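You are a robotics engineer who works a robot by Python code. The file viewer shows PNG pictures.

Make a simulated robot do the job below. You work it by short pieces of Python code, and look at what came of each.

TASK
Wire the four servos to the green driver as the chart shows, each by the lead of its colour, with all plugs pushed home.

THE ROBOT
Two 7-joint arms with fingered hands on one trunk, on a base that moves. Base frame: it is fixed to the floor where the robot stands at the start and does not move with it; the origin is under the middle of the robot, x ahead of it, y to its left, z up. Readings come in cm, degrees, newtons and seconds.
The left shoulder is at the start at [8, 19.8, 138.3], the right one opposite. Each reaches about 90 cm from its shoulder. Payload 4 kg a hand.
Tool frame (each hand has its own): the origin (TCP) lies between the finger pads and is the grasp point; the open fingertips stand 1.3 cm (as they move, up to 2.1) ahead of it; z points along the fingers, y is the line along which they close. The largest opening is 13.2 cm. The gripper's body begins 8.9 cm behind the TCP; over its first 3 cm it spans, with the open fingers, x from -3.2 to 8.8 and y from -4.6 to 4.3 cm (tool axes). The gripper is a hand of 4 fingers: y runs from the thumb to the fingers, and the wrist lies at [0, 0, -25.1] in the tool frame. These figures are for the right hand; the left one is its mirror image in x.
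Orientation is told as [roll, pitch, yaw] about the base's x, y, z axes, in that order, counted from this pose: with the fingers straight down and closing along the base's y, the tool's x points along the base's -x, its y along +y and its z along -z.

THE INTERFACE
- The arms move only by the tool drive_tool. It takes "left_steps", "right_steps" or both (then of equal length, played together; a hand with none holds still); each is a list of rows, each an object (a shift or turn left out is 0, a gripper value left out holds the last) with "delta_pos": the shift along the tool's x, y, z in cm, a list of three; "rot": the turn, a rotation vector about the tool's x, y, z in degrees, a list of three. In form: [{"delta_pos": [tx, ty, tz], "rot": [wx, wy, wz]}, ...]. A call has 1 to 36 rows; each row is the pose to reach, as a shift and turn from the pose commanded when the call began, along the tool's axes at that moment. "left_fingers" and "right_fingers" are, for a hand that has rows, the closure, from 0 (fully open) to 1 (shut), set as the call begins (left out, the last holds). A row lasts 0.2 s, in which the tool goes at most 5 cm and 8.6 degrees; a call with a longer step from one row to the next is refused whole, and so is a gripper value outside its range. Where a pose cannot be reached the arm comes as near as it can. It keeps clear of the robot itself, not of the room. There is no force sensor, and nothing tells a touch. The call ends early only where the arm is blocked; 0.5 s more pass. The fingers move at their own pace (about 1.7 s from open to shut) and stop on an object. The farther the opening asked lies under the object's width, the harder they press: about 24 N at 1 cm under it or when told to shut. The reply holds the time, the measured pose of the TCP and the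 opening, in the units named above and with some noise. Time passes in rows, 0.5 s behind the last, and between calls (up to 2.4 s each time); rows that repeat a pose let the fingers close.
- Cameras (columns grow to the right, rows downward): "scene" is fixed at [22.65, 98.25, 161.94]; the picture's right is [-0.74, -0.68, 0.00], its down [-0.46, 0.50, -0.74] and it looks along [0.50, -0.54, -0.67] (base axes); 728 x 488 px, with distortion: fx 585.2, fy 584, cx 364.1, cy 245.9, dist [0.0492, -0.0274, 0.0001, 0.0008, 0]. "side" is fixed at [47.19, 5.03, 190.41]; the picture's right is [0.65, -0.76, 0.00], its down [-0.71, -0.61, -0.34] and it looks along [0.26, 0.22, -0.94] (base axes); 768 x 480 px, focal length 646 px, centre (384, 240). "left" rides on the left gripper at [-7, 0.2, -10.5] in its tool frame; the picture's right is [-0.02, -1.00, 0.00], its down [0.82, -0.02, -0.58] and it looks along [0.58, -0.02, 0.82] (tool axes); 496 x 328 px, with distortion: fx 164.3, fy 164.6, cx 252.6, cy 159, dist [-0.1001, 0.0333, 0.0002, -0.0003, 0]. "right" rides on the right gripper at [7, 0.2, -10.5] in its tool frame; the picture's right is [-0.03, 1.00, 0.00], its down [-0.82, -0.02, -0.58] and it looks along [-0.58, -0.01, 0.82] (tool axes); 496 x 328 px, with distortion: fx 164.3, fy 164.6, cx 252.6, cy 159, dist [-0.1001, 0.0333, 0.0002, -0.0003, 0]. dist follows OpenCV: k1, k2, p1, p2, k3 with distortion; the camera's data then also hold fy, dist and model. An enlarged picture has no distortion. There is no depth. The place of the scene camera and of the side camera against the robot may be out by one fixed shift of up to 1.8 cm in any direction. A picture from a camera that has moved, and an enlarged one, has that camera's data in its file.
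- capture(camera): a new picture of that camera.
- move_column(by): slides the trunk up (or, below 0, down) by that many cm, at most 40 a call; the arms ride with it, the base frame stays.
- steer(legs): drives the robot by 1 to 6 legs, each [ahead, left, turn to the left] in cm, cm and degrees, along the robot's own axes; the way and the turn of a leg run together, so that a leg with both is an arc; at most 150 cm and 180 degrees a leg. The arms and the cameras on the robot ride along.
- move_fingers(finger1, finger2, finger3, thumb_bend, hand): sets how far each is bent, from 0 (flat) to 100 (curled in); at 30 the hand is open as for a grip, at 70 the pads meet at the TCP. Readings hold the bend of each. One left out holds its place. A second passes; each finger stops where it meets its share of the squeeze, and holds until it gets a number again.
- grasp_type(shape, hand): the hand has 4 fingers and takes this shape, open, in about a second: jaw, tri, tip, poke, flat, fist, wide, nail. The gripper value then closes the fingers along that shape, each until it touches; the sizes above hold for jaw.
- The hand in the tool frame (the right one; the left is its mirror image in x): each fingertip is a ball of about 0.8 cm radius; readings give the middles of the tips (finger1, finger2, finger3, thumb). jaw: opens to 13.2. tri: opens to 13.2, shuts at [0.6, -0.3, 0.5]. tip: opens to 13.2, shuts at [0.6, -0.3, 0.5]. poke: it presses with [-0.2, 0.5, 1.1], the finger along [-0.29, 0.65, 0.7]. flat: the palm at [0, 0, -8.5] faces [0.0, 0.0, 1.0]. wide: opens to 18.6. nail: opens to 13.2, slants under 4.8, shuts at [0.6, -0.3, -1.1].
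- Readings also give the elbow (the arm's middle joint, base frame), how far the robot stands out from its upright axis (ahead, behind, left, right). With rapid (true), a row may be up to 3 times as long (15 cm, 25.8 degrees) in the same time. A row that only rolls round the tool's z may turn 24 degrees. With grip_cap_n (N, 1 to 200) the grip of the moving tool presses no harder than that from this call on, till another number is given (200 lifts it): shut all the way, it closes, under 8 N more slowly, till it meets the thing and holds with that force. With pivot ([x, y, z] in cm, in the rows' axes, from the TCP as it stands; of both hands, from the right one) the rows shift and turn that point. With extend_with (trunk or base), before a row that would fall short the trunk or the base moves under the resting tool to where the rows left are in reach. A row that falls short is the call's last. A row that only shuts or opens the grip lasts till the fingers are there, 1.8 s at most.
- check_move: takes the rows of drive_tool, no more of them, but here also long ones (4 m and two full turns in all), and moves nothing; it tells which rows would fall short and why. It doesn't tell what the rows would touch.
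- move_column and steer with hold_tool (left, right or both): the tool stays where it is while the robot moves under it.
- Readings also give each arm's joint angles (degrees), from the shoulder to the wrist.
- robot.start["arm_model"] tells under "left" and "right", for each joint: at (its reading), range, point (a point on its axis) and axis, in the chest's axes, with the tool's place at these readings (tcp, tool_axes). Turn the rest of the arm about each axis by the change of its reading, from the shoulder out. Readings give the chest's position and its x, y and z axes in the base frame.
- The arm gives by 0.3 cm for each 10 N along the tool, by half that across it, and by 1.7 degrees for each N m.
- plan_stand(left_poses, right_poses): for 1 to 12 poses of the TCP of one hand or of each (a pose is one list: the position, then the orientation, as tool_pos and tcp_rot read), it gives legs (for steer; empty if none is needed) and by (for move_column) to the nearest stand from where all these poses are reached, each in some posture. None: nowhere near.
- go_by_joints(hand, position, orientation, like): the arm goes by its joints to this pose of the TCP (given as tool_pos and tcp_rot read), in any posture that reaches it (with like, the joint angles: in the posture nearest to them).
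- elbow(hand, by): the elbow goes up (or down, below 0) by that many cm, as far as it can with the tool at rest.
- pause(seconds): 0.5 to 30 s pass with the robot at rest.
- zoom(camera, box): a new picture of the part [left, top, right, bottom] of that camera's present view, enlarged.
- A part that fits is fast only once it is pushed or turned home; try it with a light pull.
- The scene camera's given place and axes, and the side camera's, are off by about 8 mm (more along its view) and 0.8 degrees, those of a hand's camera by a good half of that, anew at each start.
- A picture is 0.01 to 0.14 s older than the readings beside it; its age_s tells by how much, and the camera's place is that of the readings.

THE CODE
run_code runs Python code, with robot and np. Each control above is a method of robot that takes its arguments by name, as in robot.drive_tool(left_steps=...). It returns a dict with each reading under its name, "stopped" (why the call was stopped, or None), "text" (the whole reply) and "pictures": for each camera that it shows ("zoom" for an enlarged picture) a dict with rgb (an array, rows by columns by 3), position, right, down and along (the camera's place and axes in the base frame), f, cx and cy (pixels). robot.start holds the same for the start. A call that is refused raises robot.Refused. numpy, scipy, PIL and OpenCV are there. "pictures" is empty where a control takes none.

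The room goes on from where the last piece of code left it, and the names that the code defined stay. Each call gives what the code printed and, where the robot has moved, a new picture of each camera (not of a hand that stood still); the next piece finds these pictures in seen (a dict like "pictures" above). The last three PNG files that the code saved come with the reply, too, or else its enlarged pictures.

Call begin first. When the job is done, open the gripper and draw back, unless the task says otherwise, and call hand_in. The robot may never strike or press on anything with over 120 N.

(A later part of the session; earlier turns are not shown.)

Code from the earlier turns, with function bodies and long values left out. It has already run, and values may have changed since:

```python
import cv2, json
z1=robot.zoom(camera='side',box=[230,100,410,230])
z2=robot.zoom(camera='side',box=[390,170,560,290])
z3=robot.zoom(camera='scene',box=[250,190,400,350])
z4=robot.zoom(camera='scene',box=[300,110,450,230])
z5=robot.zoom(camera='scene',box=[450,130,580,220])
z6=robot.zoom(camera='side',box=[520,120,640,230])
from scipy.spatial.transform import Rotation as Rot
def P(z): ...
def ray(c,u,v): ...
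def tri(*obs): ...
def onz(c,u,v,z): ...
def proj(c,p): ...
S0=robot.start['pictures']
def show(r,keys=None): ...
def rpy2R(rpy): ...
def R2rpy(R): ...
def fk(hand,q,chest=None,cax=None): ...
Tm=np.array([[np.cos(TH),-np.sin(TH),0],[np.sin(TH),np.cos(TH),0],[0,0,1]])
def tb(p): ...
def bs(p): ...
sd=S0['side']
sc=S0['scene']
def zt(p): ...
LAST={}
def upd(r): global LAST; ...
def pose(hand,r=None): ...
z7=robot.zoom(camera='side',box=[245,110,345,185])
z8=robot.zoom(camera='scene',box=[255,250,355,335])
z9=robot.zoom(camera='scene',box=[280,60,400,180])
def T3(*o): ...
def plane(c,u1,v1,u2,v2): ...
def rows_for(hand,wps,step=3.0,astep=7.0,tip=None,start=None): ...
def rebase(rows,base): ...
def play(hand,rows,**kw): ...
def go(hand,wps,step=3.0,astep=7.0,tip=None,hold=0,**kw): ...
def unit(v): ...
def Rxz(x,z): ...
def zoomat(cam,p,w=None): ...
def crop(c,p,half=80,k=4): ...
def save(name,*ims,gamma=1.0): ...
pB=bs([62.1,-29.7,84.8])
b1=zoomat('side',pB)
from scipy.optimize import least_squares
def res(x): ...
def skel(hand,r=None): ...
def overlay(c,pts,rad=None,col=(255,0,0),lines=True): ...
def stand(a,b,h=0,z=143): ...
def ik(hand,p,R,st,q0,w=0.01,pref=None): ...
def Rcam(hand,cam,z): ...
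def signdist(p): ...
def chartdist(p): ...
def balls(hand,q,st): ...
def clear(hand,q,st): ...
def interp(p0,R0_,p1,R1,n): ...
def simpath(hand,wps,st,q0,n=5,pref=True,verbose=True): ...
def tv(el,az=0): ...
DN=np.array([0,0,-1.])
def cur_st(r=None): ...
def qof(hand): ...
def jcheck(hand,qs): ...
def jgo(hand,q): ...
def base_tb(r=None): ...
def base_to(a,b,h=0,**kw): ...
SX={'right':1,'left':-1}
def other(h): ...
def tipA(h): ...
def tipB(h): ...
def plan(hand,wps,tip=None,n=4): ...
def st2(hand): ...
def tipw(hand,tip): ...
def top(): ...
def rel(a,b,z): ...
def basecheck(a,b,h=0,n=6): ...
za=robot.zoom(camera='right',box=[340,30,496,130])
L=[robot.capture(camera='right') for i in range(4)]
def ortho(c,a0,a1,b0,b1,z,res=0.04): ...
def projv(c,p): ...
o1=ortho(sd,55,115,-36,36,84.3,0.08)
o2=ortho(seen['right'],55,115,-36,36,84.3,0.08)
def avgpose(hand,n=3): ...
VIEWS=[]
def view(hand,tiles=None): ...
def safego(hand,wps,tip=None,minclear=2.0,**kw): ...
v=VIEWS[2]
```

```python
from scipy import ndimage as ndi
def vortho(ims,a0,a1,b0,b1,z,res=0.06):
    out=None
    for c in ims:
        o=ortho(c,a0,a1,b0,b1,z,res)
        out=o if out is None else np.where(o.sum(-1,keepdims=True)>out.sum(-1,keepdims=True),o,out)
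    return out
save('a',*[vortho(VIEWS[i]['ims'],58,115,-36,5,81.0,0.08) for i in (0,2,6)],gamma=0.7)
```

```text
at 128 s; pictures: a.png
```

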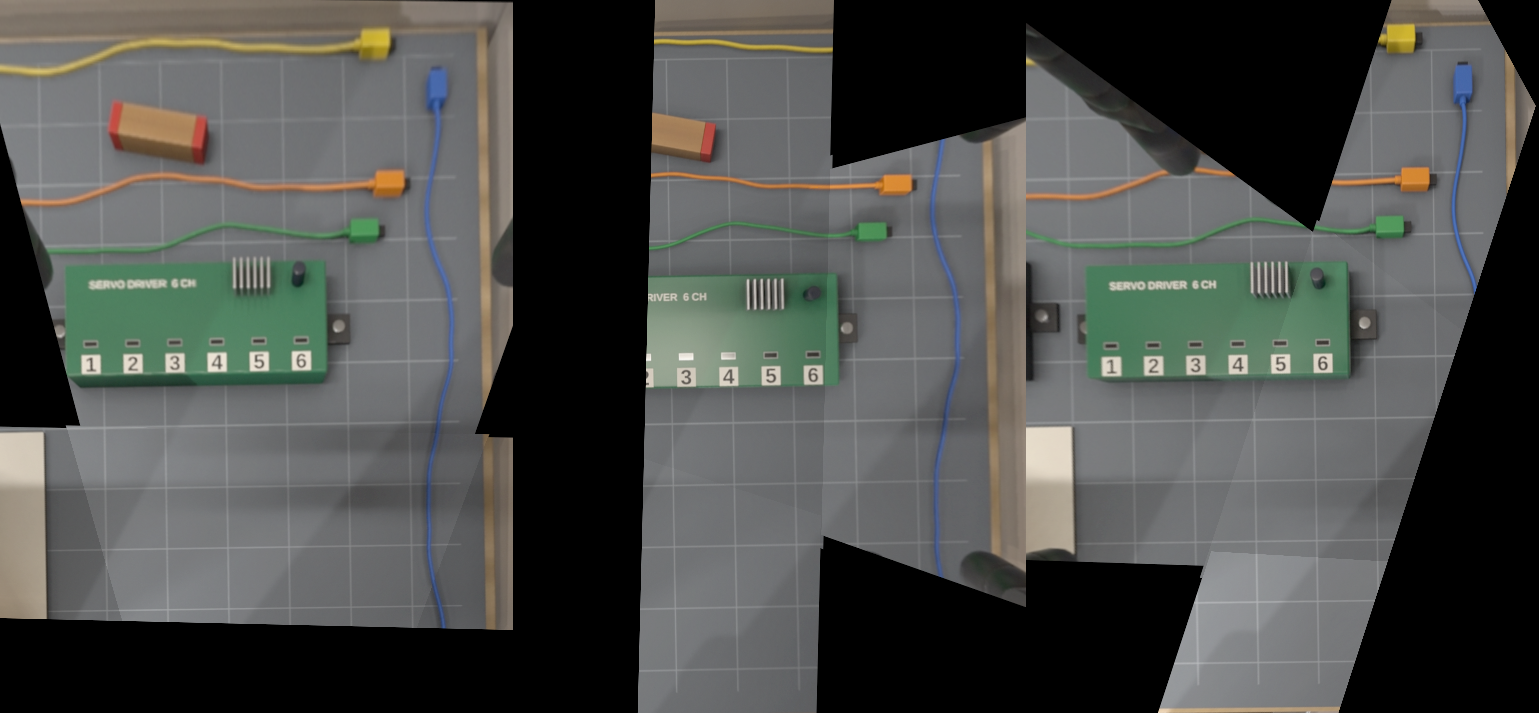

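```python
def camR(c): return np.array([c['right'],c['down'],c['along']]).T
def setcam(c,pos,R):
    d=dict(c);d['position']=np.array(pos);d['right'],d['down'],d['along']=R[:,0],R[:,1],R[:,2];return d
def orth(R): u,_,v=np.linalg.svd(R);return u@v
MOUNT0={}
for h in ['left','right']:
    p,R=pose(h,robot.start);c=S0[h];MOUNT0[h]=(R.T@(c['position']-p),orth(R.T@camR(c)));print(h,MOUNT0[h][0])
CAL=dict(grid=np.array([*bs([81.1,-22.9,0])[:2],80.55,21.0,5.0]),left=np.zeros(6),right=np.zeros(6),side=np.zeros(6),scene=np.zeros(6))
def fixcam(c,name,x=None,dv=None):
    """correct a picture's camera pose (x: shift along camera axes, turn in degrees)"""
    c=P(c);x=CAL[name] if x is None else x
    if c.get('fixed'): return c
    R=orth(camR(c));pos=c['position']+R@x[:3];R=R@Rot.from_rotvec(x[3:],degrees=True).as_matrix()
    if dv is not None: pos=pos+dv[:3];R=Rot.from_rotvec(dv[3:],degrees=True).as_matrix()@R
    d=setcam(c,pos,R);d['fixed']=True;d['name']=name;return d
def gaxes(g): 
    c,s=np.cos(np.radians(g[3])),np.sin(np.radians(g[3]));return np.array([c,s,0]),np.array([-s,c,0])
def gpt(g,i,j):
    a,b=gaxes(g);return g[:3]+g[4]*(np.multiply.outer(i,a)+np.multiply.outer(j,b))
def patch(c,p,ea,eb,half=1.5,res=0.03):
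    s=np.arange(-half,half+1e-6,res);pts=p+s[:,None,None]*ea+s[None,:,None]*eb
    uv=projv(c,pts.reshape(-1,3)).reshape(len(s),len(s),2).astype(np.float32)
    H,W=c['rgb'].shape[:2]
    if uv.min()<1 or uv[...,0].max()>W-2 or uv[...,1].max()>H-2: return None,s
    return cv2.remap(c['rgb'],uv[...,0],uv[...,1],cv2.INTER_CUBIC).astype(float),s
def findcross(c,p,g,half=1.3,lim=0.9):
    ea,eb=gaxes(g);im,s=patch(c,p,ea,eb,half)
    if im is None: return None
    gr=im.mean(-1);med=np.median(im.reshape(-1,3),0)
    if np.percentile(np.abs(im-med).max(-1),99)>0.8*med.mean()+10 or med.max()-med.min()>0.25*med.mean() or med.mean()<25: return None
    out=[]
    for ax in (1,0):
        pr=np.median(gr,axis=ax);pr=ndi.gaussian_filter1d(pr,2)-ndi.gaussian_filter1d(pr,10)
        k=np.argmax(pr)
        if abs(s[k])>lim or pr[k]<0.025*med.mean(): return None
        rest=pr[np.abs(s-s[k])>0.4]
        if np.abs(rest).max()>0.5*pr[k]: return None
        out.append(s[k]+0.03*0.5*(pr[k-1]-pr[k+1])/(pr[k-1]-2*pr[k]+pr[k+1]))
    return p+out[0]*ea+out[1]*eb
FIXV=[('side',sd),('scene',sc)]+[('side',P(z)) for z in (z1,z2,z6,z7)]+[('scene',P(z)) for z in (z3,z4,z5,z8,z9)]
DV={}
def allims():
    for k,v in enumerate(VIEWS):
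        for c in v['ims']: yield v['hand'],k,c
    for nm,c in FIXV: yield nm,None,c
def detect(names,lim=0.9):
    obs=[];g=CAL['grid']
    for nm,k,c in allims():
        if nm not in names: continue
        cf=fixcam(c,nm,dv=DV.get(k));I=[];U=[]
        for i in range(-4,7):
            for j in range(-1,12):
                p=gpt(g,i,j)
                if (p-cf['position'])@cf['along']<5: continue
                q=findcross(cf,p,g,lim=lim)
                if q is not None: I.append((i,j));U.append(proj(cf,q))
        if I: obs.append((nm,k,c,np.array(I),np.array(U)))
    return obs
def bundle(obs,names,pobs=[],fixpitch=False):
    ks=sorted({k for _,k,*_ in obs+pobs if k is not None});pn=sorted({n for o in pobs for n in o[3]})
    x0=np.r_[CAL['grid'],np.concatenate([CAL[n] for n in names]),np.concatenate([DV.get(k,np.zeros(6)) for k in ks]),np.concatenate([PTS[n] for n in pn]) if pn else []]
    def un(x):
        m={n:x[5+6*i:11+6*i] for i,n in enumerate(names)};o=5+6*len(names)
        return x[:5],m,{k:x[o+6*i:o+6*i+6] for i,k in enumerate(ks)},{n:x[o+6*len(ks)+3*i:o+6*len(ks)+3*i+3] for i,n in enumerate(pn)}
    def f(x,split=False):
        g,m,dv,pt=un(x);e=[]
        for nm,k,c,I,U in obs:
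            e.append(((projv(fixcam(c,nm,m[nm],dv.get(k)),gpt(g,I[:,0],I[:,1]))-U)/0.4).ravel())
        for nm,k,c,N,U in pobs:
            e.append(((projv(fixcam(c,nm,m[nm],dv.get(k)),np.array([pt[n] for n in N]))-U)/0.4).ravel())
        if split: return e
        e+=[d/np.array([.04,.04,.04,.08,.08,.08]) for d in dv.values()]+[m[n]/(np.array([1,1,1,1,1,1.])*(1 if n in SX else 3)) for n in names]+[[(g[4]-5)*(1000 if fixpitch else 0.1)]]
        return np.concatenate(e)
    s=least_squares(f,x0,loss='soft_l1',f_scale=2.0)
    g,m,dv,pt=un(s.x);CAL['grid']=g;CAL.update(m);DV.update(dv)
    if pn: PTS.update(pt)
    e=np.concatenate(f(s.x,True))*0.4
    print('n',len(e)//2,'med px',np.median(np.abs(e)),'grid',g,{n:m[n] for n in names})
    return s
for it in range(2):
    obs=detect(['right']);s=bundle(obs,['right'])
print(np.array([DV[k] for k in DV]))
```

```text
left [ -6.89   0.02 -10.66]
right [  7.01   0.2  -10.59]
n 174 med px 0.10246982209446287 grid [84.33  6.79 80.06 20.99  5.02] {'right': array([ 0.11, -0.05,  0.14, -0.09,  0.21,  0.28])}
n 185 med px 0.1083038904813236 grid [84.33  6.79 80.04 20.99  5.02] {'right': array([ 0.11, -0.06,  0.15, -0.09,  0.21,  0.27])}
[[ 0.   -0.    0.02  0.01  0.03  0.03]
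 [ 0.01  0.04 -0.03  0.06 -0.    0.03]
 [ 0.05  0.    0.    0.05 -0.07 -0.1 ]
 [-0.04 -0.05  0.   -0.01 -0.04  0.06]
 [-0.02  0.02  0.04 -0.    0.02  0.  ]
 [-0.02 -0.03 -0.01 -0.01  0.    0.  ]
 [ 0.01  0.05  0.03  0.09 -0.06  0.03]
 [ 0.03 -0.03 -0.05  0.05 -0.11 -0.04]]
at 128 s; pictures: none, as the robot has not moved
```

```python
for v in VIEWS:
    c=v['ims'][0];Rm=v['R'].T@orth(camR(c))
    print(v['R'].T@(c['position']-v['p']),Rot.from_matrix(MOUNT0['right'][1].T@Rm).as_rotvec(degrees=True),'| last',v['Rl'].T@(c['position']-v['pl']))
s=bundle(obs,['right'],fixpitch=True)
g=CAL['grid']
# first guess of the fixed cameras from grid points picked in the ortho pictures
def gortho(c,res=0.08,z=0):
    g=CAL['grid'];ea,eb=gaxes(g);aa=np.arange(35,-25,-res);bb=np.arange(60,-12,-res)
    pts=g[:3]+aa[:,None,None]*ea+bb[None,:,None]*eb+[0,0,z]
    uv=projv(c,pts.reshape(-1,3)).reshape(len(aa),len(bb),2).astype(np.float32)
    im=cv2.remap(c['rgb'],uv[...,0],uv[...,1],cv2.INTER_LINEAR)
    for i in range(-4,7):
        for j in range(-1,12): cv2.circle(im,(int((60-5*j)/res),int((35-5*i)/res)),2,(255,0,0),-1)
    return im
save('a',gortho(fixcam(sd,'side')),gortho(fixcam(sc,'scene')),gamma=0.7)
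```

```text
[  6.96   0.17 -10.5 ] [-0.08 -0.22 -0.02] | last [  6.96   0.18 -10.5 ]
[  6.94  -0.02 -10.58] [-0.08 -0.09  0.01] | last [  6.93  -0.02 -10.58]
[  7.03  -0.09 -10.48] [-0.14 -0.09 -0.15] | last [  7.04  -0.1  -10.47]
[  6.95  -0.   -10.56] [-0.27 -0.12 -0.15] | last [  6.94  -0.   -10.56]
[  7.02   0.04 -10.41] [-0.06 -0.12 -0.01] | last [  7.02   0.04 -10.42]
[  7.08   0.13 -10.49] [-0.12  0.04  0.04] | last [  7.06   0.12 -10.46]
[  6.95   0.32 -10.55] [-0.02 -0.11 -0.08] | last [  6.96   0.32 -10.55]
[  6.81   0.31 -10.66] [-0.   -0.05 -0.09] | last [  6.81   0.31 -10.66]
n 185 med px 0.10810923466171118 grid [84.32  6.83 80.12 20.98  5.  ] {'right': array([ 0.11, -0.06,  0.21, -0.09,  0.2 ,  0.28])}
at 128 s; pictures: a.png
```

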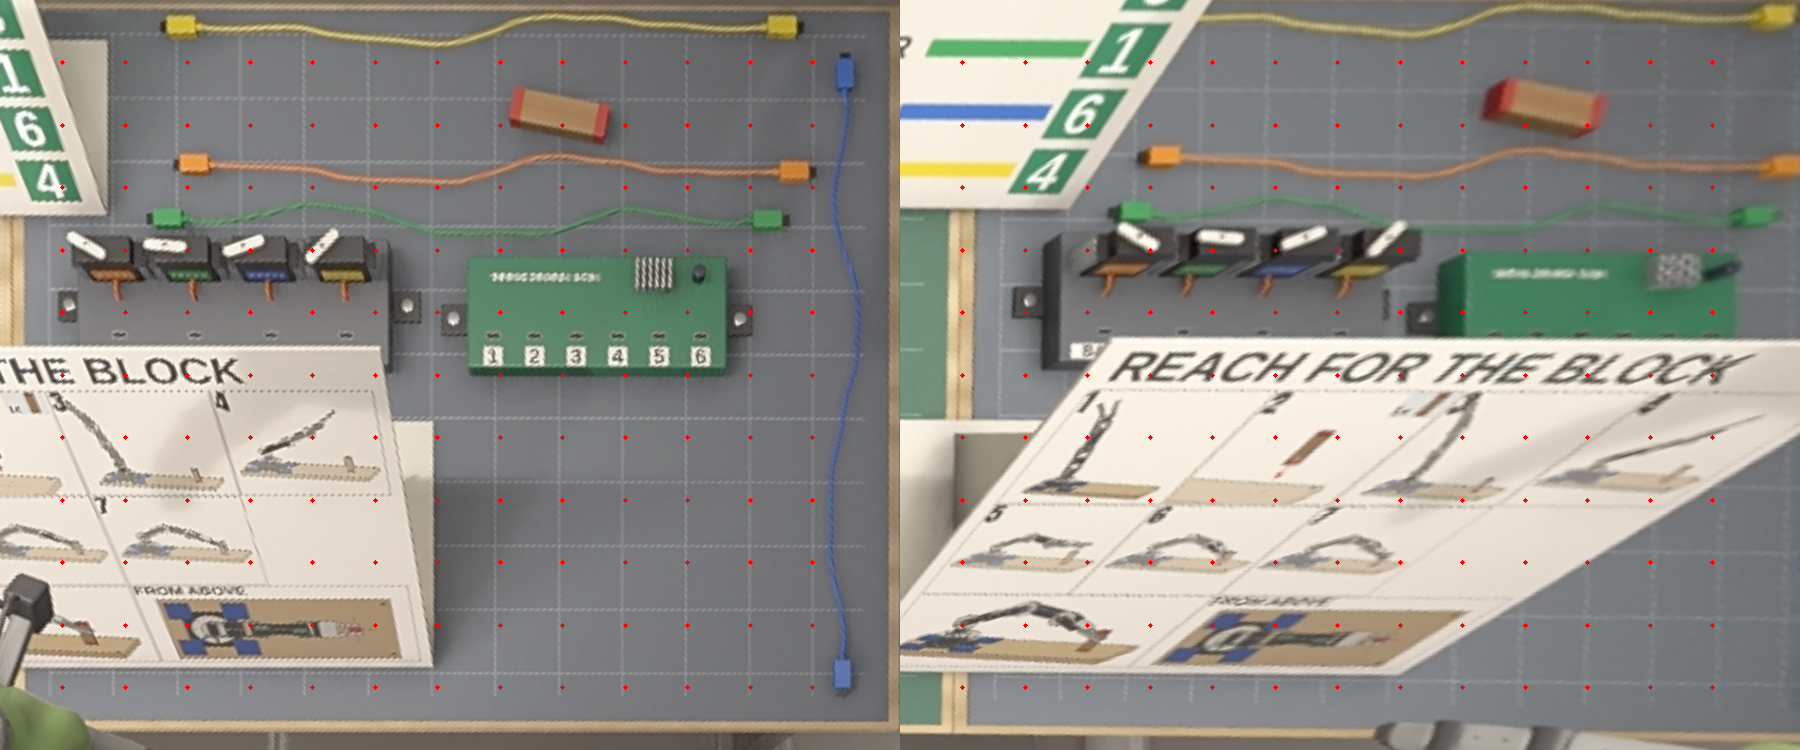

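```python
def initfix(c,name,L):
    g=CAL['grid'];ea,eb=gaxes(g);cf=fixcam(c,name,np.zeros(6))
    U=np.array([proj(cf,g[:3]+(35-y*0.08)*ea+(60-x*0.08)*eb) for i,j,x,y in L]);I=np.array(L)[:,:2]
    s=least_squares(lambda x:np.r_[(projv(fixcam(c,name,x),gpt(g,I[:,0],I[:,1]))-U).ravel(),x*0.5],np.zeros(6))
    CAL[name]=s.x;print(name,s.x,np.abs(s.fun[:-6]).max())
initfix(sd,'side',[(0,0,749,419),(-3,0,749,610),(5,0,750,99),(5,9,177,99),(-3,4,495,610),(5,5,432,99)])
initfix(sc,'scene',[(0,0,822,418),(-3,0,822,613),(5,9,240,88),(5,5,497,91),(-3,2,692,613)])
for it in range(2):
    obs=detect(['right','side','scene']);s=bundle(obs,['right','side','scene'],fixpitch=True)
print([(nm,len(I)) for nm,k,c,I,U in obs if k is None])
F=lambda c,n:fixcam(c,n)
def T3(*o):
    p,e=tri(*o);return tb(p),e
TH=np.radians(CAL['grid'][3]);Tm=Rot.from_euler('z',TH).as_matrix();A_,B_,U_=Tm[:,0],Tm[:,1],Tm[:,2]
Z1,Z2,Z6,Z7=[F(z,'side') for z in (z1,z2,z6,z7)];Z3,Z4,Z5,Z8,Z9=[F(z,'scene') for z in (z3,z4,z5,z8,z9)];SD=F(sd,'side');SC=F(sc,'scene')
PTS={}
for n,o in dict(d1=((Z2,153,206),(Z4,398,417)),d2=((Z2,222,228),(Z4,421,381)),d3=((Z2,291,251),(Z4,443,346)),d4=((Z2,361,274),(Z4,464,312)),d5=((Z2,431,297),(Z4,483,279)),d6=((Z2,502,320),(Z4,502,247)),
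  sA=((Z1,190,266),(Z3,360,370)),sB=((Z1,299,302),(Z3,402,300)),sC=((Z1,410,339),(Z3,441,236)),sD=((Z1,522,375),(Z3,478,176))).items():
    PTS[n],e=tri(*o);print(n,tb(PTS[n]),e)
print('sign top',T3((Z1,566,406),(Z4,603,95)),T3((SD,96,122),(Z3,375,367)))
print('sign bottom',tb(onz(SD,343,347,80.1)),tb(onz(SC,433,463,80.1)),'foot',tb(onz(SD,380,246,80.3)))
print('chart',T3((SD,292,21),(SC,200,214)),T3((Z1,245,104),(Z3,194,362)),tb(onz(SD,308,71,80.3)))
print('servoA bottom FL',T3((Z7,198,254),(Z8,319,360)),'top FR',T3((Z7,314,239),(Z8,372,187)),'topBR',T3((Z7,337,181),(Z8,317,174)),'horn',T3((Z7,219,166),(Z8,297,233)),T3((Z7,252,208),(Z8,341,213)))
print('table corners',T3((Z6,571,146),(Z4,180,47)),T3((SD,545,452),(Z5,576,222)))
o1,n1=plane(Z6,605,135,710,0);o2,n2=plane(Z9,302,0,313,230)
for z in [81,100]:
    xy=np.linalg.solve(np.array([n1[:2],n2[:2]]),[n1@o1-n1[2]*z,n2@o2-n2[2]*z]);print('room corner',tb([*xy,z]))
```

```text
side [ 0.42  0.14  1.29 -0.67 -0.25  0.03] 0.18341168925667262
scene [ 0.56  2.35  0.96 -0.5  -0.2  -0.35] 0.7130222130919321
n 301 med px 0.147529275296165 grid [84.32  6.83 80.12 20.98  5.  ] {'right': array([ 0.11, -0.06,  0.21, -0.09,  0.2 ,  0.28]), 'side': array([-0.02,  0.76,  1.45, -0.39, -0.05, -0.07]), 'scene': array([ 0.6 ,  2.1 ,  1.86, -0.51, -0.27, -0.61])}
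n 304 med px 0.14802607606473828 grid [84.32  6.83 80.12 20.98  5.  ] {'right': array([ 0.11, -0.06,  0.21, -0.09,  0.2 ,  0.28]), 'side': array([-0.09,  0.77,  1.46, -0.38, -0.02, -0.07]), 'scene': array([ 0.54,  2.08,  1.87, -0.51, -0.24, -0.61])}
[('side', 51), ('scene', 10), ('side', 6), ('side', 12), ('side', 5), ('side', 1), ('scene', 7), ('scene', 11), ('scene', 9), ('scene', 1), ('scene', 6)]
d1 [86.77 -3.83 82.38] [0.04, 0.04]
d2 [86.76 -7.03 82.37] [0.0, 0.0]
d3 [ 86.73 -10.22  82.37] [0.02, 0.02]
d4 [ 86.72 -13.43  82.37] [0.03, 0.03]
d5 [ 86.74 -16.61  82.36] [0.01, 0.01]
d6 [ 86.76 -19.82  82.36] [0.01, 0.01]
sA [86.8  24.89 82.33] [0.02, 0.02]
sB [86.78 19.09 82.38] [0.03, 0.03]
sC [86.78 13.27 82.32] [0.03, 0.03]
sD [86.76  7.46 82.37] [0.01, 0.01]
sign top (array([ 76.71,   1.01, 106.57]), [0.07, 0.07]) (array([ 76.54,  42.97, 106.51]), [0.05, 0.05])
sign bottom [61.89  0.91 80.1 ] [61.6  42.57 80.1 ] foot [80.89  1.08 80.3 ]
chart (array([107.47,  26.21,  98.76]), [0.16, 0.16]) (array([96.9 , 26.51, 80.35]), [0.06, 0.06]) [110.44  26.68  80.3 ]
servoA bottom FL (array([90.87, 26.91, 82.41]), [0.03, 0.03]) top FR (array([90.9 , 22.77, 85.89]), [0.03, 0.03]) topBR (array([92.76, 22.87, 85.85]), [0.02, 0.02]) horn (array([91.78, 25.88, 86.62]), [0.02, 0.02]) (array([90.98, 24.57, 86.48]), [0.05, 0.05])
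table corners (array([113.66, -35.67,  79.95]), [0.05, 0.05]) (array([ 56.91, -35.45,  80.2 ]), [0.05, 0.05])
room corner [114.89 -37.04  81.  ]
room corner [115.04 -37.15 100.  ]
at 128 s; pictures: none, as the robot has not moved
```

```python
THD=np.degrees(TH);ZT=80.12
def stand(a,b,h=0,z=142.7):
    Rb=Rot.from_euler('z',THD+h,degrees=True).as_matrix();return bs([a,b,z]),Rb.T
def base_tb(r=None):
    r=r or LAST;x,y,h=r['robot x, y, heading'];p=tb([x,y,0]);return np.array([p[0],p[1],h-THD])
def base_to(a,b,h=None,**kw):
    x,y,hd=LAST['robot x, y, heading'];d=bs([a,b,0])[:2]-[x,y];c,s=np.cos(np.radians(hd)),np.sin(np.radians(hd))
    legs=[]
    if np.hypot(*d)>0.3: legs.append([float(c*d[0]+s*d[1]),float(-s*d[0]+c*d[1]),0])
    if h is not None and abs(THD+h-hd)>1: legs.append([0,0,float(THD+h-hd)])
    r=upd(robot.steer(legs=legs,**kw));print('base',base_tb());return r
def boarddist(p,o,tp,b0,b1):
    p=tb(p);o=np.array(o,float);d=np.array(tp,float)-o;Ls=np.linalg.norm(d);d=d/Ls
    s=np.clip((p-o)@d,0,Ls);q=o+d*s;q[1]=np.clip(p[1],b0,b1);return np.linalg.norm(p-q)
def signdist(p): return boarddist(p,[61.8,0,80.1],[76.8,0,106.6],0.9,43)
def chartdist(p): return boarddist(p,[96.8,0,80.1],[107.5,0,98.8],26.2,57)
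def clear(hand,q,st):
    bl=balls(hand,q,st);o={}
    for nm,f in dict(sign=signdist,chart=chartdist,back=lambda p:114.9-tb(p)[0],right=lambda p:tb(p)[1]+37.0).items():
        d,w=min((f(p)-rad,w) for p,rad,w in bl);o[nm]=(round(float(d),1),w)
    return o
safego('right',[(bs([76,-20,98]),Rcam('right',[-1,0,0],DN))]);top();st2('right');print(base_tb())
safego('left',[(bs([94,16,112]),Rcam('left',[-1,0,0],tv(60))),(bs([96,14,100]),Rcam('left',[-1,0,0],tv(80)))]);st2('left');view('left')
for pos,cam,z in [([96,14,96],[0,-1,0],DN),([95,5,95],[0,-1,0],DN)]:
    safego('left',[(bs(pos),Rcam('left',cam,z))]);st2('left');view('left')
```

```text
chest 142.57
right tcp [ 75.91 -20.1  100.09] q [   1.  -48.   89.   64.   48. -132.  -44.] chest z 142.57 ('right', (11.1, 'knuckle'))
[36.81  1.2  -1.98]
left tcp [ 96.4   14.08 100.16] q [  -7.   -0.   62.   43.   37. -116.  -44.] chest z 142.64 ('sign', (8.5, 'cam'))
view 8 [ 96.39  13.96 100.08] [0.01 0.   0.01]
left tcp [95.8  13.8  95.98] q [  -6.   11.   61.   20.   37. -112.   44.] chest z 142.11 ('sign', (9.0, 'arm3'))
view 9 [95.79 13.81 95.97] [0. 0. 0.]
left tcp [94.96  4.99 95.05] q [ -16.   15.   57.   17.   35. -109.   52.] chest z 142.13 ('sign', (9.1, 'arm3'))
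view 10 [95.05  5.11 95.15] [0.01 0.06 0.04]
at 145 s; pictures: scene, right, left, side, 207_zoom.png, 208_zoom.png, 209_zoom.png
```

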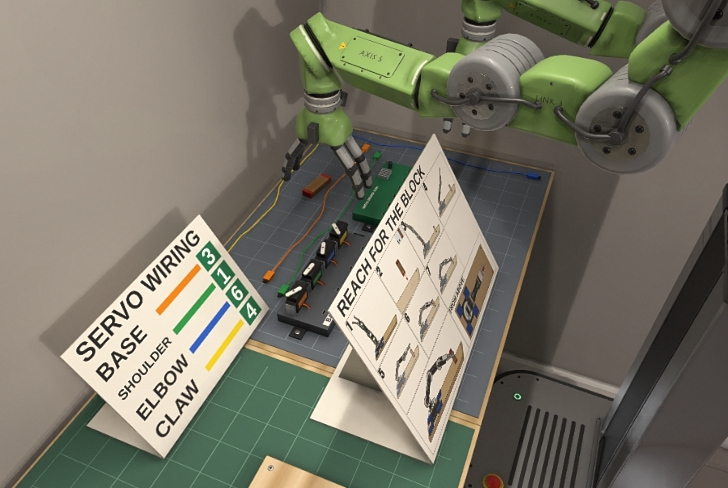

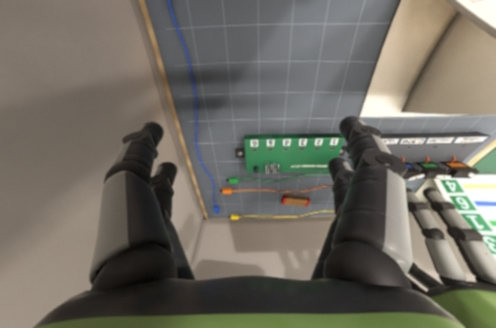

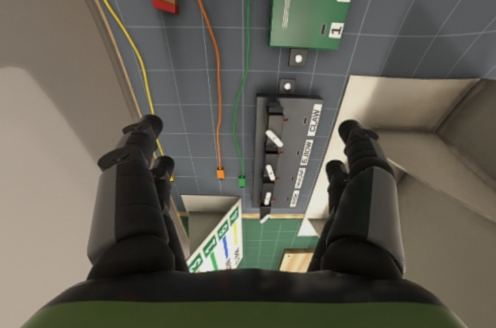

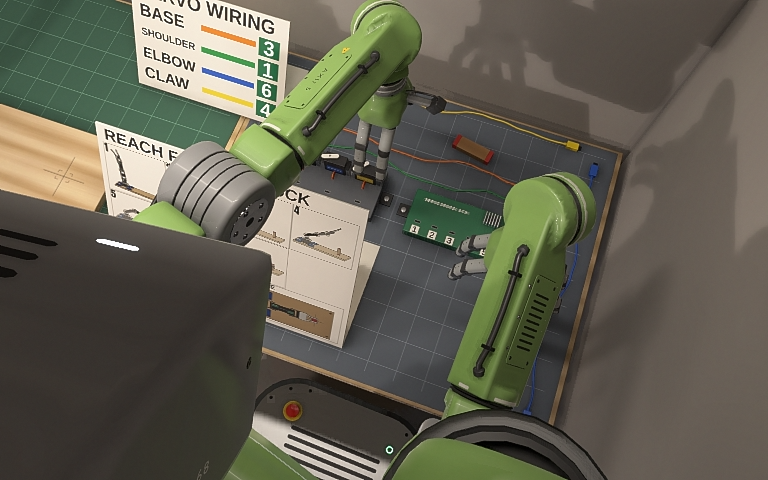

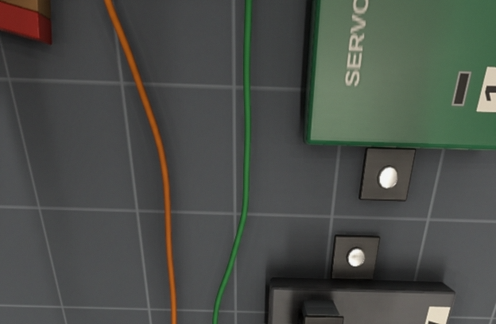

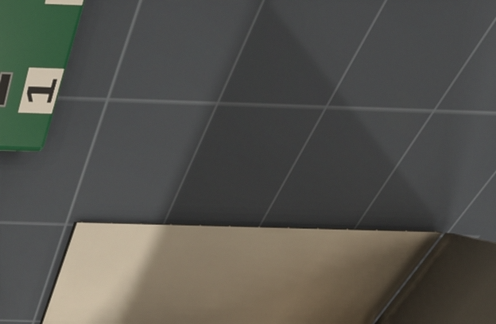

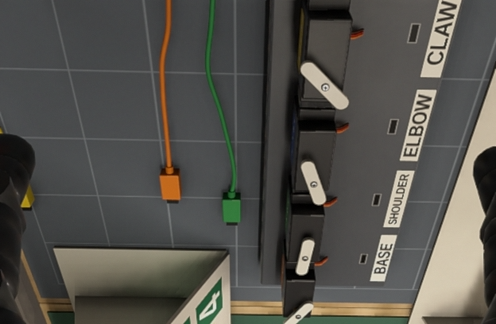

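```python
r=upd(robot.drive_tool(left_steps=[{}],left_fingers=0.6))
for pos,cam,z in [([92,10,96],[-1,0,0],DN),([89,10,96],[-0.3,1,0],DN),([87,16,92],[0,1,0],DN),([87,6,92],[0,1,0],DN)]:
    safego('left',[(bs(pos),Rcam('left',cam,z))]);st2('left');view('left')
def findsock(c,p,lim=0.3):
    im,s=patch(c,p,A_,B_,half=1.1,res=0.02)
    if im is None: return None
    gr=im.mean(-1);n=len(s);m=n//2;ha,hb=17,33;L=int(lim/0.02);sc_=np.full((2*L+1,2*L+1),-1.)
    for i in range(-L,L+1):
        for j in range(-L,L+1):
            w=gr[m+i-ha:m+i+ha+1,m+j-hb:m+j+hb+1];w=w-w.mean();sc_[i+L,j+L]=(w*w[::-1,::-1]).sum()/((w*w).sum()+1e-6)
    i,j=np.unravel_index(np.argmax(sc_),sc_.shape)
    if min(i,j)==0 or max(i,j)==2*L or sc_[i,j]<0.8: return None
    w=gr[m+i-L-ha:m+i-L+ha+1,m+j-L-hb:m+j-L+hb+1]
    if w.std()<6: return None
    par=lambda a,b,c:0.5*(a-c)/(a-2*b+c)
    return p+A_*0.02*(i-L+par(*sc_[i-1:i+2,j]))+B_*0.02*(j-L+par(*sc_[i,j-1:j+2]))
def detsock():
    po=[]
    for nm,k,c in allims():
        cf=fixcam(c,nm,dv=DV.get(k));N=[];U=[]
        for n,p in PTS.items():
            d=(p-cf['position'])@cf['along']
            if d<5 or np.linalg.norm(p-cf['position'])/cf['f']>0.075: continue
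            q=findsock(cf,p)
            if q is not None: N.append(n);U.append(proj(cf,q))
        if N: po.append((nm,k,c,N,np.array(U)))
    return po
NAMES=['right','left','side','scene']
obs=detect(NAMES);s=bundle(obs,NAMES,fixpitch=True)
obs=detect(NAMES);po=detsock();print([(o[0],o[1],o[3]) for o in po]);s=bundle(obs,NAMES,po,fixpitch=True)
for n in PTS: print(n,np.round(tb(PTS[n]),3).tolist())
print(np.array([DV[k] for k in sorted(DV)]))
```

```text
left tcp [91.84 10.07 95.88] q [ -12.    2.   61.   34.   40. -120.  -36.] chest z 142.07 ('sign', (5.5, 'cam'))
view 11 [91.96  9.82 96.  ] [0. 0. 0.]
left tcp [89.04 10.08 95.94] q [ -12.   -5.   58.   49.   46. -128. -104.] chest z 142.08 ('sign', (6.8, 'palm'))
view 12 [89.07 10.06 95.94] [0. 0. 0.]
left tcp [86.93 16.01 91.93] q [  -5.  -10.   52.   57.   43. -124. -130.] chest z 142.08 ('sign', (4.2, 'arm4'))
view 13 [86.93 15.93 91.88] [0.01 0.   0.  ]
left tcp [86.93  6.21 92.14] q [ -18.   -5.   52.   52.   42. -121. -119.] chest z 142.08 ('sign', (4.6, 'arm4'))
view 14 [86.92  6.2  92.13] [0.01 0.01 0.  ]
n 374 med px 0.13986793642936846 grid [84.31  6.78 80.12 20.85  5.  ] {'right': array([ 0.11, -0.06,  0.22, -0.1 ,  0.13,  0.38]), 'left': array([ 0.17,  0.02,  0.18,  0.  ,  0.01, -0.05]), 'side': array([-0.12,  0.76,  1.49, -0.38,  0.03,  0.05]), 'scene': array([ 0.33,  2.04,  1.94, -0.51, -0.15, -0.52])}
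[('right', 0, ['d1', 'd2', 'd3', 'd4', 'd5', 'd6']), ('right', 1, ['d3']), ('right', 2, ['d3', 'd5']), ('right', 3, ['d1', 'd2', 'd3', 'd5', 'd6']), ('right', 4, ['d1', 'd2', 'd3', 'd4']), ('right', 4, ['d6']), ('right', 5, ['d2', 'd3', 'd4', 'd5', 'd6']), ('right', 6, ['d6']), ('right', 6, ['d1', 'd2', 'd3', 'd4']), ('right', 7, ['d6']), ('right', 7, ['d1', 'd2', 'd3', 'd4']), ('left', 9, ['sC', 'sD']), ('left', 9, ['sA', 'sB']), ('left', 10, ['sB', 'sC', 'sD']), ('left', 11, ['d1', 'd2', 'd3']), ('left', 11, ['sB', 'sC', 'sD']), ('left', 11, ['sA']), ('left', 12, ['sB', 'sC']), ('left', 12, ['d2']), ('left', 13, ['sA', 'sB']), ('left', 13, ['d1', 'sC', 'sD']), ('left', 14, ['sC', 'sD']), ('left', 14, ['d1', 'd2', 'd3', 'd4']), ('side', None, ['sA', 'sB', 'sC', 'sD']), ('side', None, ['d1', 'd2', 'd3', 'd4', 'd5', 'd6']), ('side', None, ['sA']), ('scene', None, ['d1', 'd2', 'd3', 'sA', 'sB', 'sC', 'sD']), ('scene', None, ['d1', 'd2', 'd3', 'd4']), ('scene', None, ['sA', 'sB', 'sC'])]
n 462 med px 0.128005005062505 grid [84.32  6.78 80.11 20.85  5.  ] {'right': array([ 0.11, -0.07,  0.23, -0.1 ,  0.13,  0.38]), 'left': array([ 0.21,  0.02,  0.2 ,  0.02, -0.05, -0.08]), 'side': array([-0.16,  0.65,  1.49, -0.43,  0.04,  0.05]), 'scene': array([ 0.44,  2.03,  1.93, -0.52, -0.19, -0.52])}
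d1 [86.8, -3.883, 82.335]
d2 [86.793, -7.076, 82.337]
d3 [86.787, -10.274, 82.338]
d4 [86.777, -13.469, 82.343]
d5 [86.775, -16.673, 82.318]
d6 [86.766, -19.874, 82.32]
sA [86.849, 24.812, 82.35]
sB [86.84, 19.017, 82.344]
sC [86.83, 13.219, 82.34]
sD [86.818, 7.422, 82.345]
[[ 0.01 -0.01  0.   -0.01  0.02  0.03]
 [ 0.03  0.05 -0.03  0.04 -0.02  0.03]
 [ 0.04 -0.03  0.    0.02 -0.06 -0.1 ]
 [-0.04 -0.1   0.   -0.02 -0.07  0.07]
 [-0.01 -0.    0.04 -0.04 -0.01 -0.01]
 [-0.02 -0.07 -0.   -0.05  0.01 -0.02]
 [ 0.01  0.01  0.04  0.07 -0.06  0.02]
 [ 0.02 -0.09 -0.05  0.01 -0.06 -0.05]
 [-0.01 -0.01  0.01 -0.04 -0.   -0.05]
 [-0.01  0.03  0.01  0.02 -0.01  0.  ]
 [ 0.04  0.06 -0.11  0.   -0.09  0.  ]
 [-0.04  0.08 -0.08  0.05  0.02  0.02]
 [ 0.01 -0.    0.08 -0.   -0.04 -0.04]
 [ 0.04  0.08  0.04  0.02 -0.08  0.02]
 [-0.11 -0.02  0.01  0.    0.02  0.04]]
at 163 s; pictures: scene, left, side, 245_zoom.png, 246_zoom.png, 247_zoom.png
```

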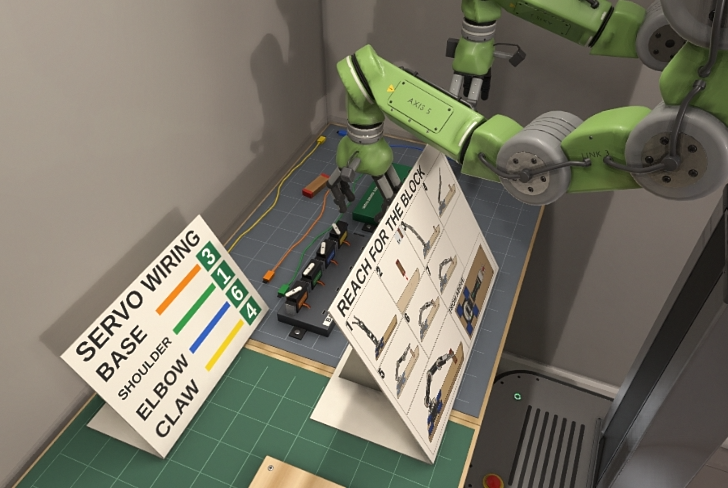

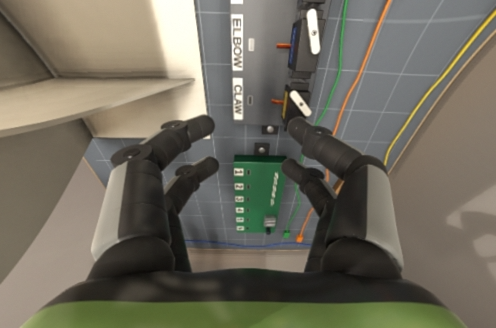

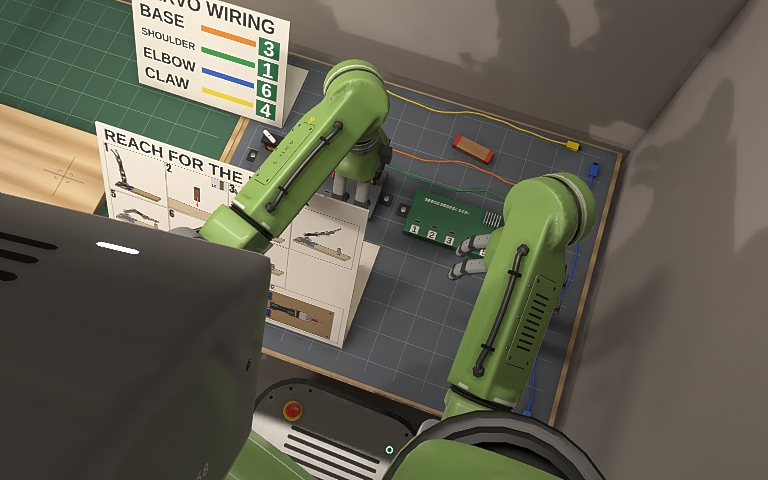

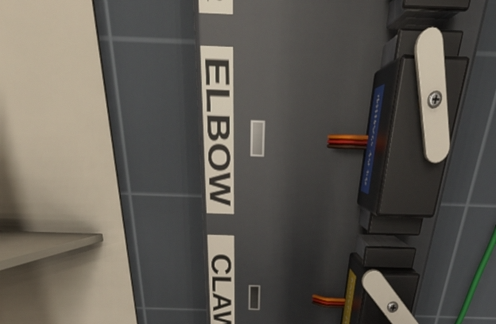

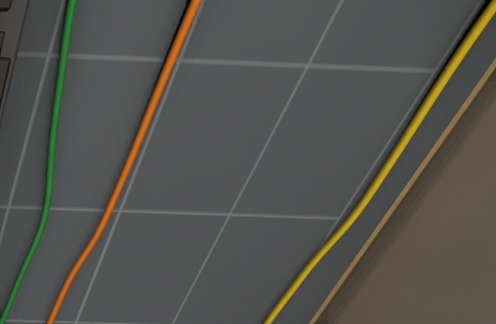

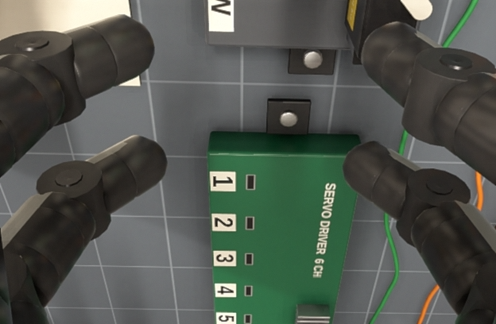

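```python
MOUNT={}
for h in SX:
    Rs=[v['R'].T@orth(camR(v['ims'][0])) for v in VIEWS if v['hand']==h]
    ps=[v['R'].T@(v['ims'][0]['position']-v['p']) for v in VIEWS if v['hand']==h]
    MOUNT[h]=(np.array([7.0*SX[h],0.2,-10.5]),Rot.from_matrix(np.array(Rs)).mean().as_matrix())
    print(h,np.mean(ps,0),np.std(ps,0),MOUNT[h][1].T.round(3).tolist())
    print([ (tb(v['ims'][0]['position']-v['R']@MOUNT[h][0]-v['p'])).round(2).tolist() for v in VIEWS if v['hand']==h])
def hpose(c,h):
    """hand pose from a raw picture of that hand"""
    c=P(c);R=orth(camR(c))@MOUNT[h][1].T;return c['position']-R@MOUNT[h][0],R
def hz(h,box):
    c=P(robot.zoom(camera=h,box=[int(x) for x in box]));p,R=hpose(c,h);c=fixcam(c,h);c['hp']=(p,R);return c
def drawballs(c,pts,rad=0.8,col=(255,0,0)):
    im=c['rgb'].copy()
    for p in pts:
        d=p-c['position'];L=np.linalg.norm(d);d=d/L;e1=unit(np.cross(d,[0.3,0.5,0.8]));e2=np.cross(d,e1)
        an=np.linspace(0,2*np.pi,25)[:-1]
        for q in projv(c,p+rad*(np.cos(an)[:,None]*e1+np.sin(an)[:,None]*e2)): cv2.circle(im,(int(round(q[0])),int(round(q[1]))),1,col,-1)
    d=dict(c);d['rgb']=im;return d
def big(c,k=2):
    d=dict(c);d['rgb']=cv2.resize(c['rgb'],None,fx=k,fy=k,interpolation=cv2.INTER_CUBIC);d['f']=c['f']*k;d['cx']=c['cx']*k+(k-1)/2;d['cy']=c['cy']*k+(k-1)/2
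    if 'fy' in c:d['fy']=c['fy']*k
    return d
r=upd(robot.grasp_type(shape='nail',hand='right'));r=upd(robot.drive_tool(right_steps=[{}],right_fingers=0.82));r=upd(robot.pause(seconds=1))
ims=[]
for h in ['left','right']:
    c=big(hz(h,[180,105,320,198]),1.5);p,R=c['hp']
    ims.append(drawballs(c,[p+R@np.array(t_) for t_ in LAST[h+'_fingertips']]));print(LAST[h+'_fingertips'],LAST[h+'_opening'])
save('a',*ims,gamma=0.7)
```

```text
right [  6.97   0.11 -10.53] [0.07 0.14 0.07] [[-0.026, 1.0, -0.0], [-0.816, -0.021, -0.577], [-0.577, -0.015, 0.817]]
[[0.04, -0.03, 0.0], [-0.22, -0.06, 0.08], [-0.29, 0.03, -0.02], [-0.13, 0.16, 0.06], [-0.13, 0.04, -0.12], [-0.07, -0.07, -0.04], [-0.1, 0.08, 0.05], [-0.01, 0.25, 0.1]]
left [ -6.95   0.2  -10.57] [0.07 0.14 0.08] [[-0.026, -1.0, -0.0], [0.816, -0.021, -0.578], [0.578, -0.015, 0.816]]
[[-0.06, -0.01, 0.18], [-0.03, 0.04, 0.08], [-0.19, 0.0, 0.16], [0.1, -0.09, 0.08], [-0.16, -0.03, -0.04], [-0.16, -0.14, 0.07], [0.19, -0.14, -0.02]]
[[-1.82, 3.31, 0.5], [1.77, 3.42, 0.48], [1.91, -3.39, 0.52], [-1.76, -3.47, 0.51]] 5.33
[[1.75, 1.89, -1.18], [-1.8, 1.91, -1.01], [-1.78, -2.0, -1.13], [1.81, -2.04, -1.06]] 2.24
at 168 s; pictures: scene, right, side, a.png
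```

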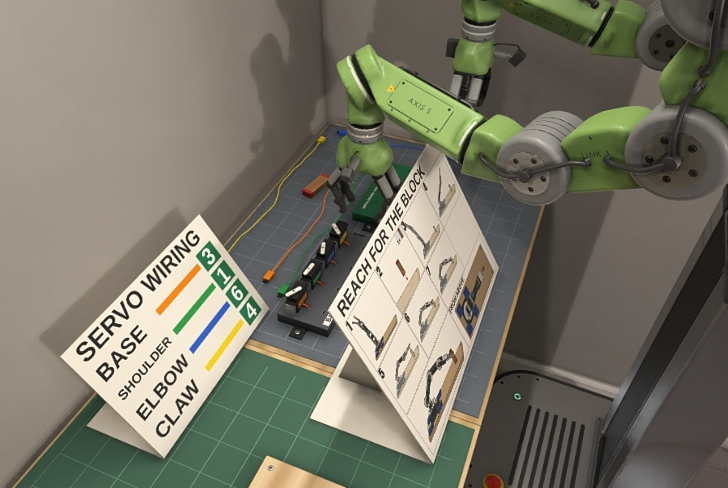

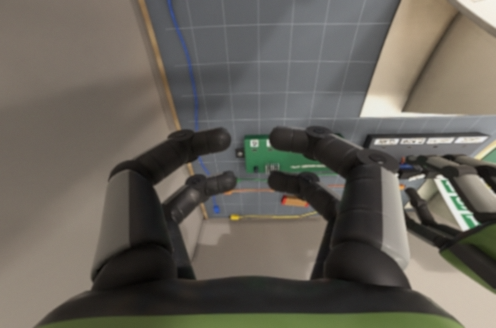

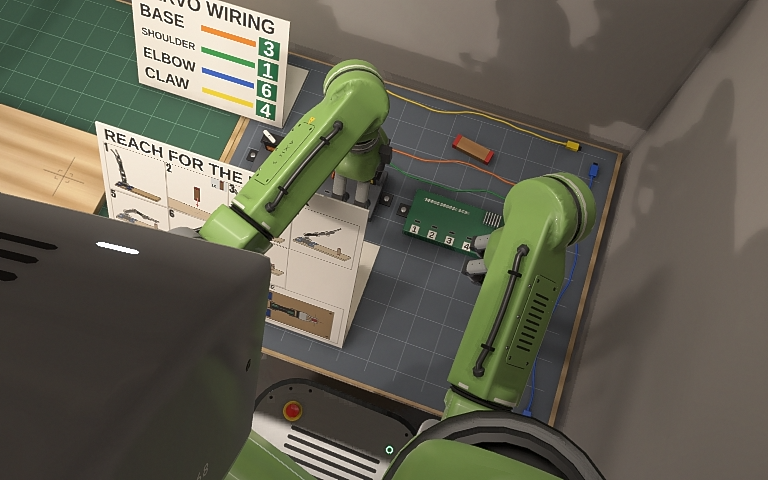

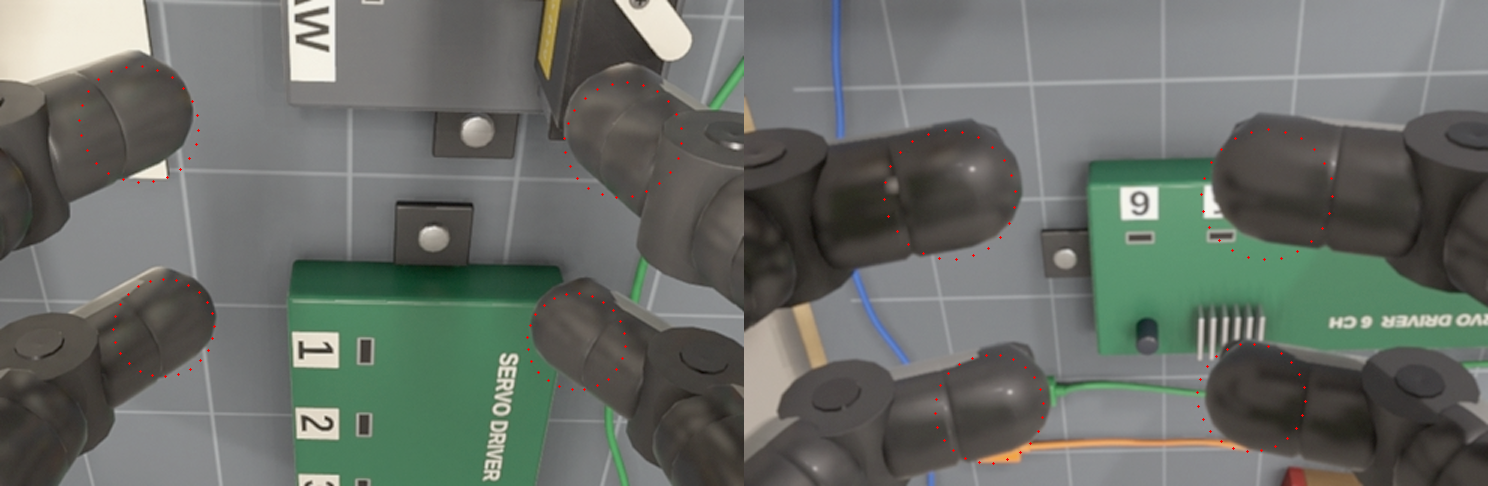

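```python
PL,PW,PH,TL,TW,TT=2.2,1.3,0.85,0.65,0.83,0.24
SG=np.array([[i,j,k] for i in(-1,1) for j in(-1,1) for k in(-1,1)],float)
EDG=[(i,j) for i in range(8) for j in range(i) if np.abs(SG[i]-SG[j]).sum()==2]
def body(p,R,sh=0.0): return p+(SG*(np.array([PL,PW,PH])/2-sh))@R.T
def tongue(p,R): return p+(SG*np.array([TL,TW,TT])/2+[PL/2+TL/2,0,0])@R.T
def drawbox(im,c,V,col,p=None):
    uv=projv(c,V)
    for i,j in EDG: cv2.line(im,tuple(np.round(uv[i]*16).astype(int).tolist()),tuple(np.round(uv[j]*16).astype(int).tolist()),col,1,cv2.LINE_AA,4)
def drawplug(c,p,R,col=(255,0,255)):
    im=np.ascontiguousarray(c['rgb'].copy());drawbox(im,c,body(p,R),col);drawbox(im,c,tongue(p,R),(0,255,255))
    d=dict(c);d['rgb']=im;return d
HUE=dict(orange=26,yellow=49,green=133,blue=222)
def member(c,col):
    hsv=cv2.cvtColor(cv2.GaussianBlur(c['rgb'].astype(np.float32)/255,(0,0),0.7),cv2.COLOR_RGB2HSV)
    dh=np.abs((hsv[...,0]-HUE[col]+180)%360-180)
    chroma=hsv[...,1]*hsv[...,2]
    return chroma*np.clip((32-dh)/12,0,1)
from scipy.spatial import ConvexHull
def edgeobs(c,m,p,R,rng,rr=0.06):
    V=body(p,R,rr);uv=projv(c,V);hv=ConvexHull(uv).vertices;cen=uv.mean(0);scale=c['f']/((p-c['position'])@c['along']);out=[]
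    rear=projv(c,p-R[:,0]*np.linspace(PL/2,PL/2+0.7,5)[:,None])
    s=np.arange(-rng*scale-2,rng*scale+2.01,0.5)
    for a,b in zip(hv,np.roll(hv,-1)):
        e=uv[b]-uv[a];L=np.linalg.norm(e)
        if L<4: continue
        n=np.array([e[1],-e[0]])/L
        if n@(uv[a]-cen)<0:n=-n
        for f in np.linspace(0.1,0.9,max(3,int(L/scale*7))):
            q=uv[a]+e*f+n*rr*scale
            if np.linalg.norm(rear-q,axis=1).min()<0.38*scale: continue
            xy=q+s[:,None]*n
            if xy.min()<0 or xy[:,0].max()>m.shape[1]-1 or xy[:,1].max()>m.shape[0]-1: continue
            v=ndi.map_coordinates(m,[xy[:,1],xy[:,0]],order=1)
            k=np.where(v>max(0.07,0.3*v.max()))[0]
            if len(k)==0 or k[-1]>=len(s)-4 or v.max()<0.09: continue
            k=k[-1];d=-np.gradient(v);lo=max(1,k-4);kk=lo+np.argmax(d[lo:min(len(s)-1,k+3)])
            den=d[kk-1]-2*d[kk]+d[kk+1];off=0.5*(d[kk-1]-d[kk+1])/den if den<0 else 0
            out.append((SG[a]*(1-f)+SG[b]*f,q+n*(s[kk]+0.5*np.clip(off,-1,1)),n,scale))
    return out
def fitplug(cams,p,R,col,sig=(1,1,1,30,30,30),rngs=(0.6,0.3,0.15,0.1),rr=0.06):
    """sig: prior spread along/about the plug's own axes"""
    ms=[member(c,col) for c in cams];p0,R0p=np.array(p,float),R.copy();x=np.zeros(6);sig=np.array(sig,float)
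    pr=lambda x:(p0+R0p@x[:3],R0p@Rot.from_rotvec(x[3:],degrees=True).as_matrix())
    for rng in rngs:
        ob=[edgeobs(c,m,*pr(x),rng,rr) for c,m in zip(cams,ms)]
        def f(y,split=False):
            p,R=pr(y*sig);e=[]
            for c,o in zip(cams,ob):
                if not o: e.append(np.zeros(0));continue
                S=np.array([k[0] for k in o]);Q=np.array([k[1] for k in o]);N=np.array([k[2] for k in o]);sc_=o[0][3]
                e.append((((projv(c,p+(S*(np.array([PL,PW,PH])/2-rr))@R.T)-Q)*N).sum(1)/sc_+rr)/0.03)
            return e if split else np.concatenate(e+[y])
        s=least_squares(f,x/sig,loss='soft_l1' if rng>0.2 else 'cauchy',f_scale=1.0);x=s.x*sig
    info=[(len(e),round(float(np.median(np.abs(e)))*0.03,3) if len(e) else None) for e in f(s.x,True)]
    return (*pr(x),info)
def flat(a,b,yaw):
    return bs([a,b,ZT+PH/2]),Tm@Rot.from_euler('z',yaw,degrees=True).as_matrix()
def desc(p,R):
    Rt=Tm.T@R;return 'pos %s t %s n %s'%(tb(p),Rt[:,0],Rt[:,2])
def fz(cam,p,w=None): 
    c0=fixcam(S0[cam],cam);H,W=c0['rgb'].shape[:2];w=w or W/6;h=w*H/W;u,v=proj(c0,p)
    l=min(max(0,u-w/2),W-w);t=min(max(0,v-h/2),H-h)
    return fixcam(robot.zoom(camera=cam,box=[int(round(l)),int(round(t)),int(round(l+w)),int(round(t+h))]),cam)
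def cropcm(c,p,half=2.5,size=400):
    sc_=c['f']/((np.array(p)-c['position'])@c['along']);hp=max(8,int(half*sc_));return crop(c,p,hp,size/2/hp)
Z1,Z2,Z6,Z7=[F(z,'side') for z in (z1,z2,z6,z7)];Z3,Z4,Z5,Z8,Z9=[F(z,'scene') for z in (z3,z4,z5,z8,z9)];SD=F(sd,'side');SC=F(sc,'scene')
PLUG={};ims=[]
for nm,col,cams,uv,yaw in [('oR','orange',[Z6,Z4],(309,349),-90),('gR','green',[Z6,Z4],(238,412),-90),('yR','yellow',[Z6,Z4],(352,113),-90),('bF','blue',[Z6,Z4],(444,220),0),('oL','orange',[Z7,Z8],(566,77),90),('gL','green',[Z7,Z8],(448,175),90),('bN','blue',[F(b1,'side'),Z5],tuple(proj(b1,pB)),180),('yL','yellow',[SD],(339,75),90)]:
    q=tb(onz(cams[0],*uv,ZT+0.5));p,R,info=fitplug(cams,*flat(q[0],q[1],yaw),col,sig=(1,1,.01,.1,.1,20));PLUG[nm]=(p,R);print(nm,desc(p,R),info)
    if nm in('oR','gR','oL'): ims+=[drawplug(cropcm(c,p,2.2,300),p,R) for c in cams]
save('a',*ims,gamma=0.7)
```

```text
oR pos [100.25 -27.32  80.55] t [-0. -1. -0.] n [-0. -0.  1.] [(43, 0.009), (35, 0.011)]
gR pos [ 96.47 -25.23  80.55] t [ 0.01 -1.   -0.  ] n [-0. -0.  1.] [(43, 0.014), (35, 0.01)]
yR pos [111.53 -26.36  80.55] t [ 0.01 -1.   -0.  ] n [ 0. -0.  1.] [(42, 0.008), (34, 0.01)]
bF pos [107.77 -31.29  80.55] t [ 1.   -0.01 -0.  ] n [0. 0. 1.] [(41, 0.013), (39, 0.008)]
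oL pos [100.76  19.46  80.55] t [0. 1. 0.] n [-0. -0.  1.] [(43, 0.007), (33, 0.01)]
gL pos [96.56 21.56 80.55] t [-0.  1.  0.] n [-0. -0.  1.] [(41, 0.008), (32, 0.016)]
bN pos [ 61.02 -31.07  80.54] t [-1. -0. -0.] n [-0.  0.  1.] [(45, 0.012), (41, 0.007)]
yL pos [111.69  20.56  80.54] t [ 0.04  1.   -0.  ] n [0. 0. 1.] [(31, 0.046)]
at 168 s; pictures: a.png
```

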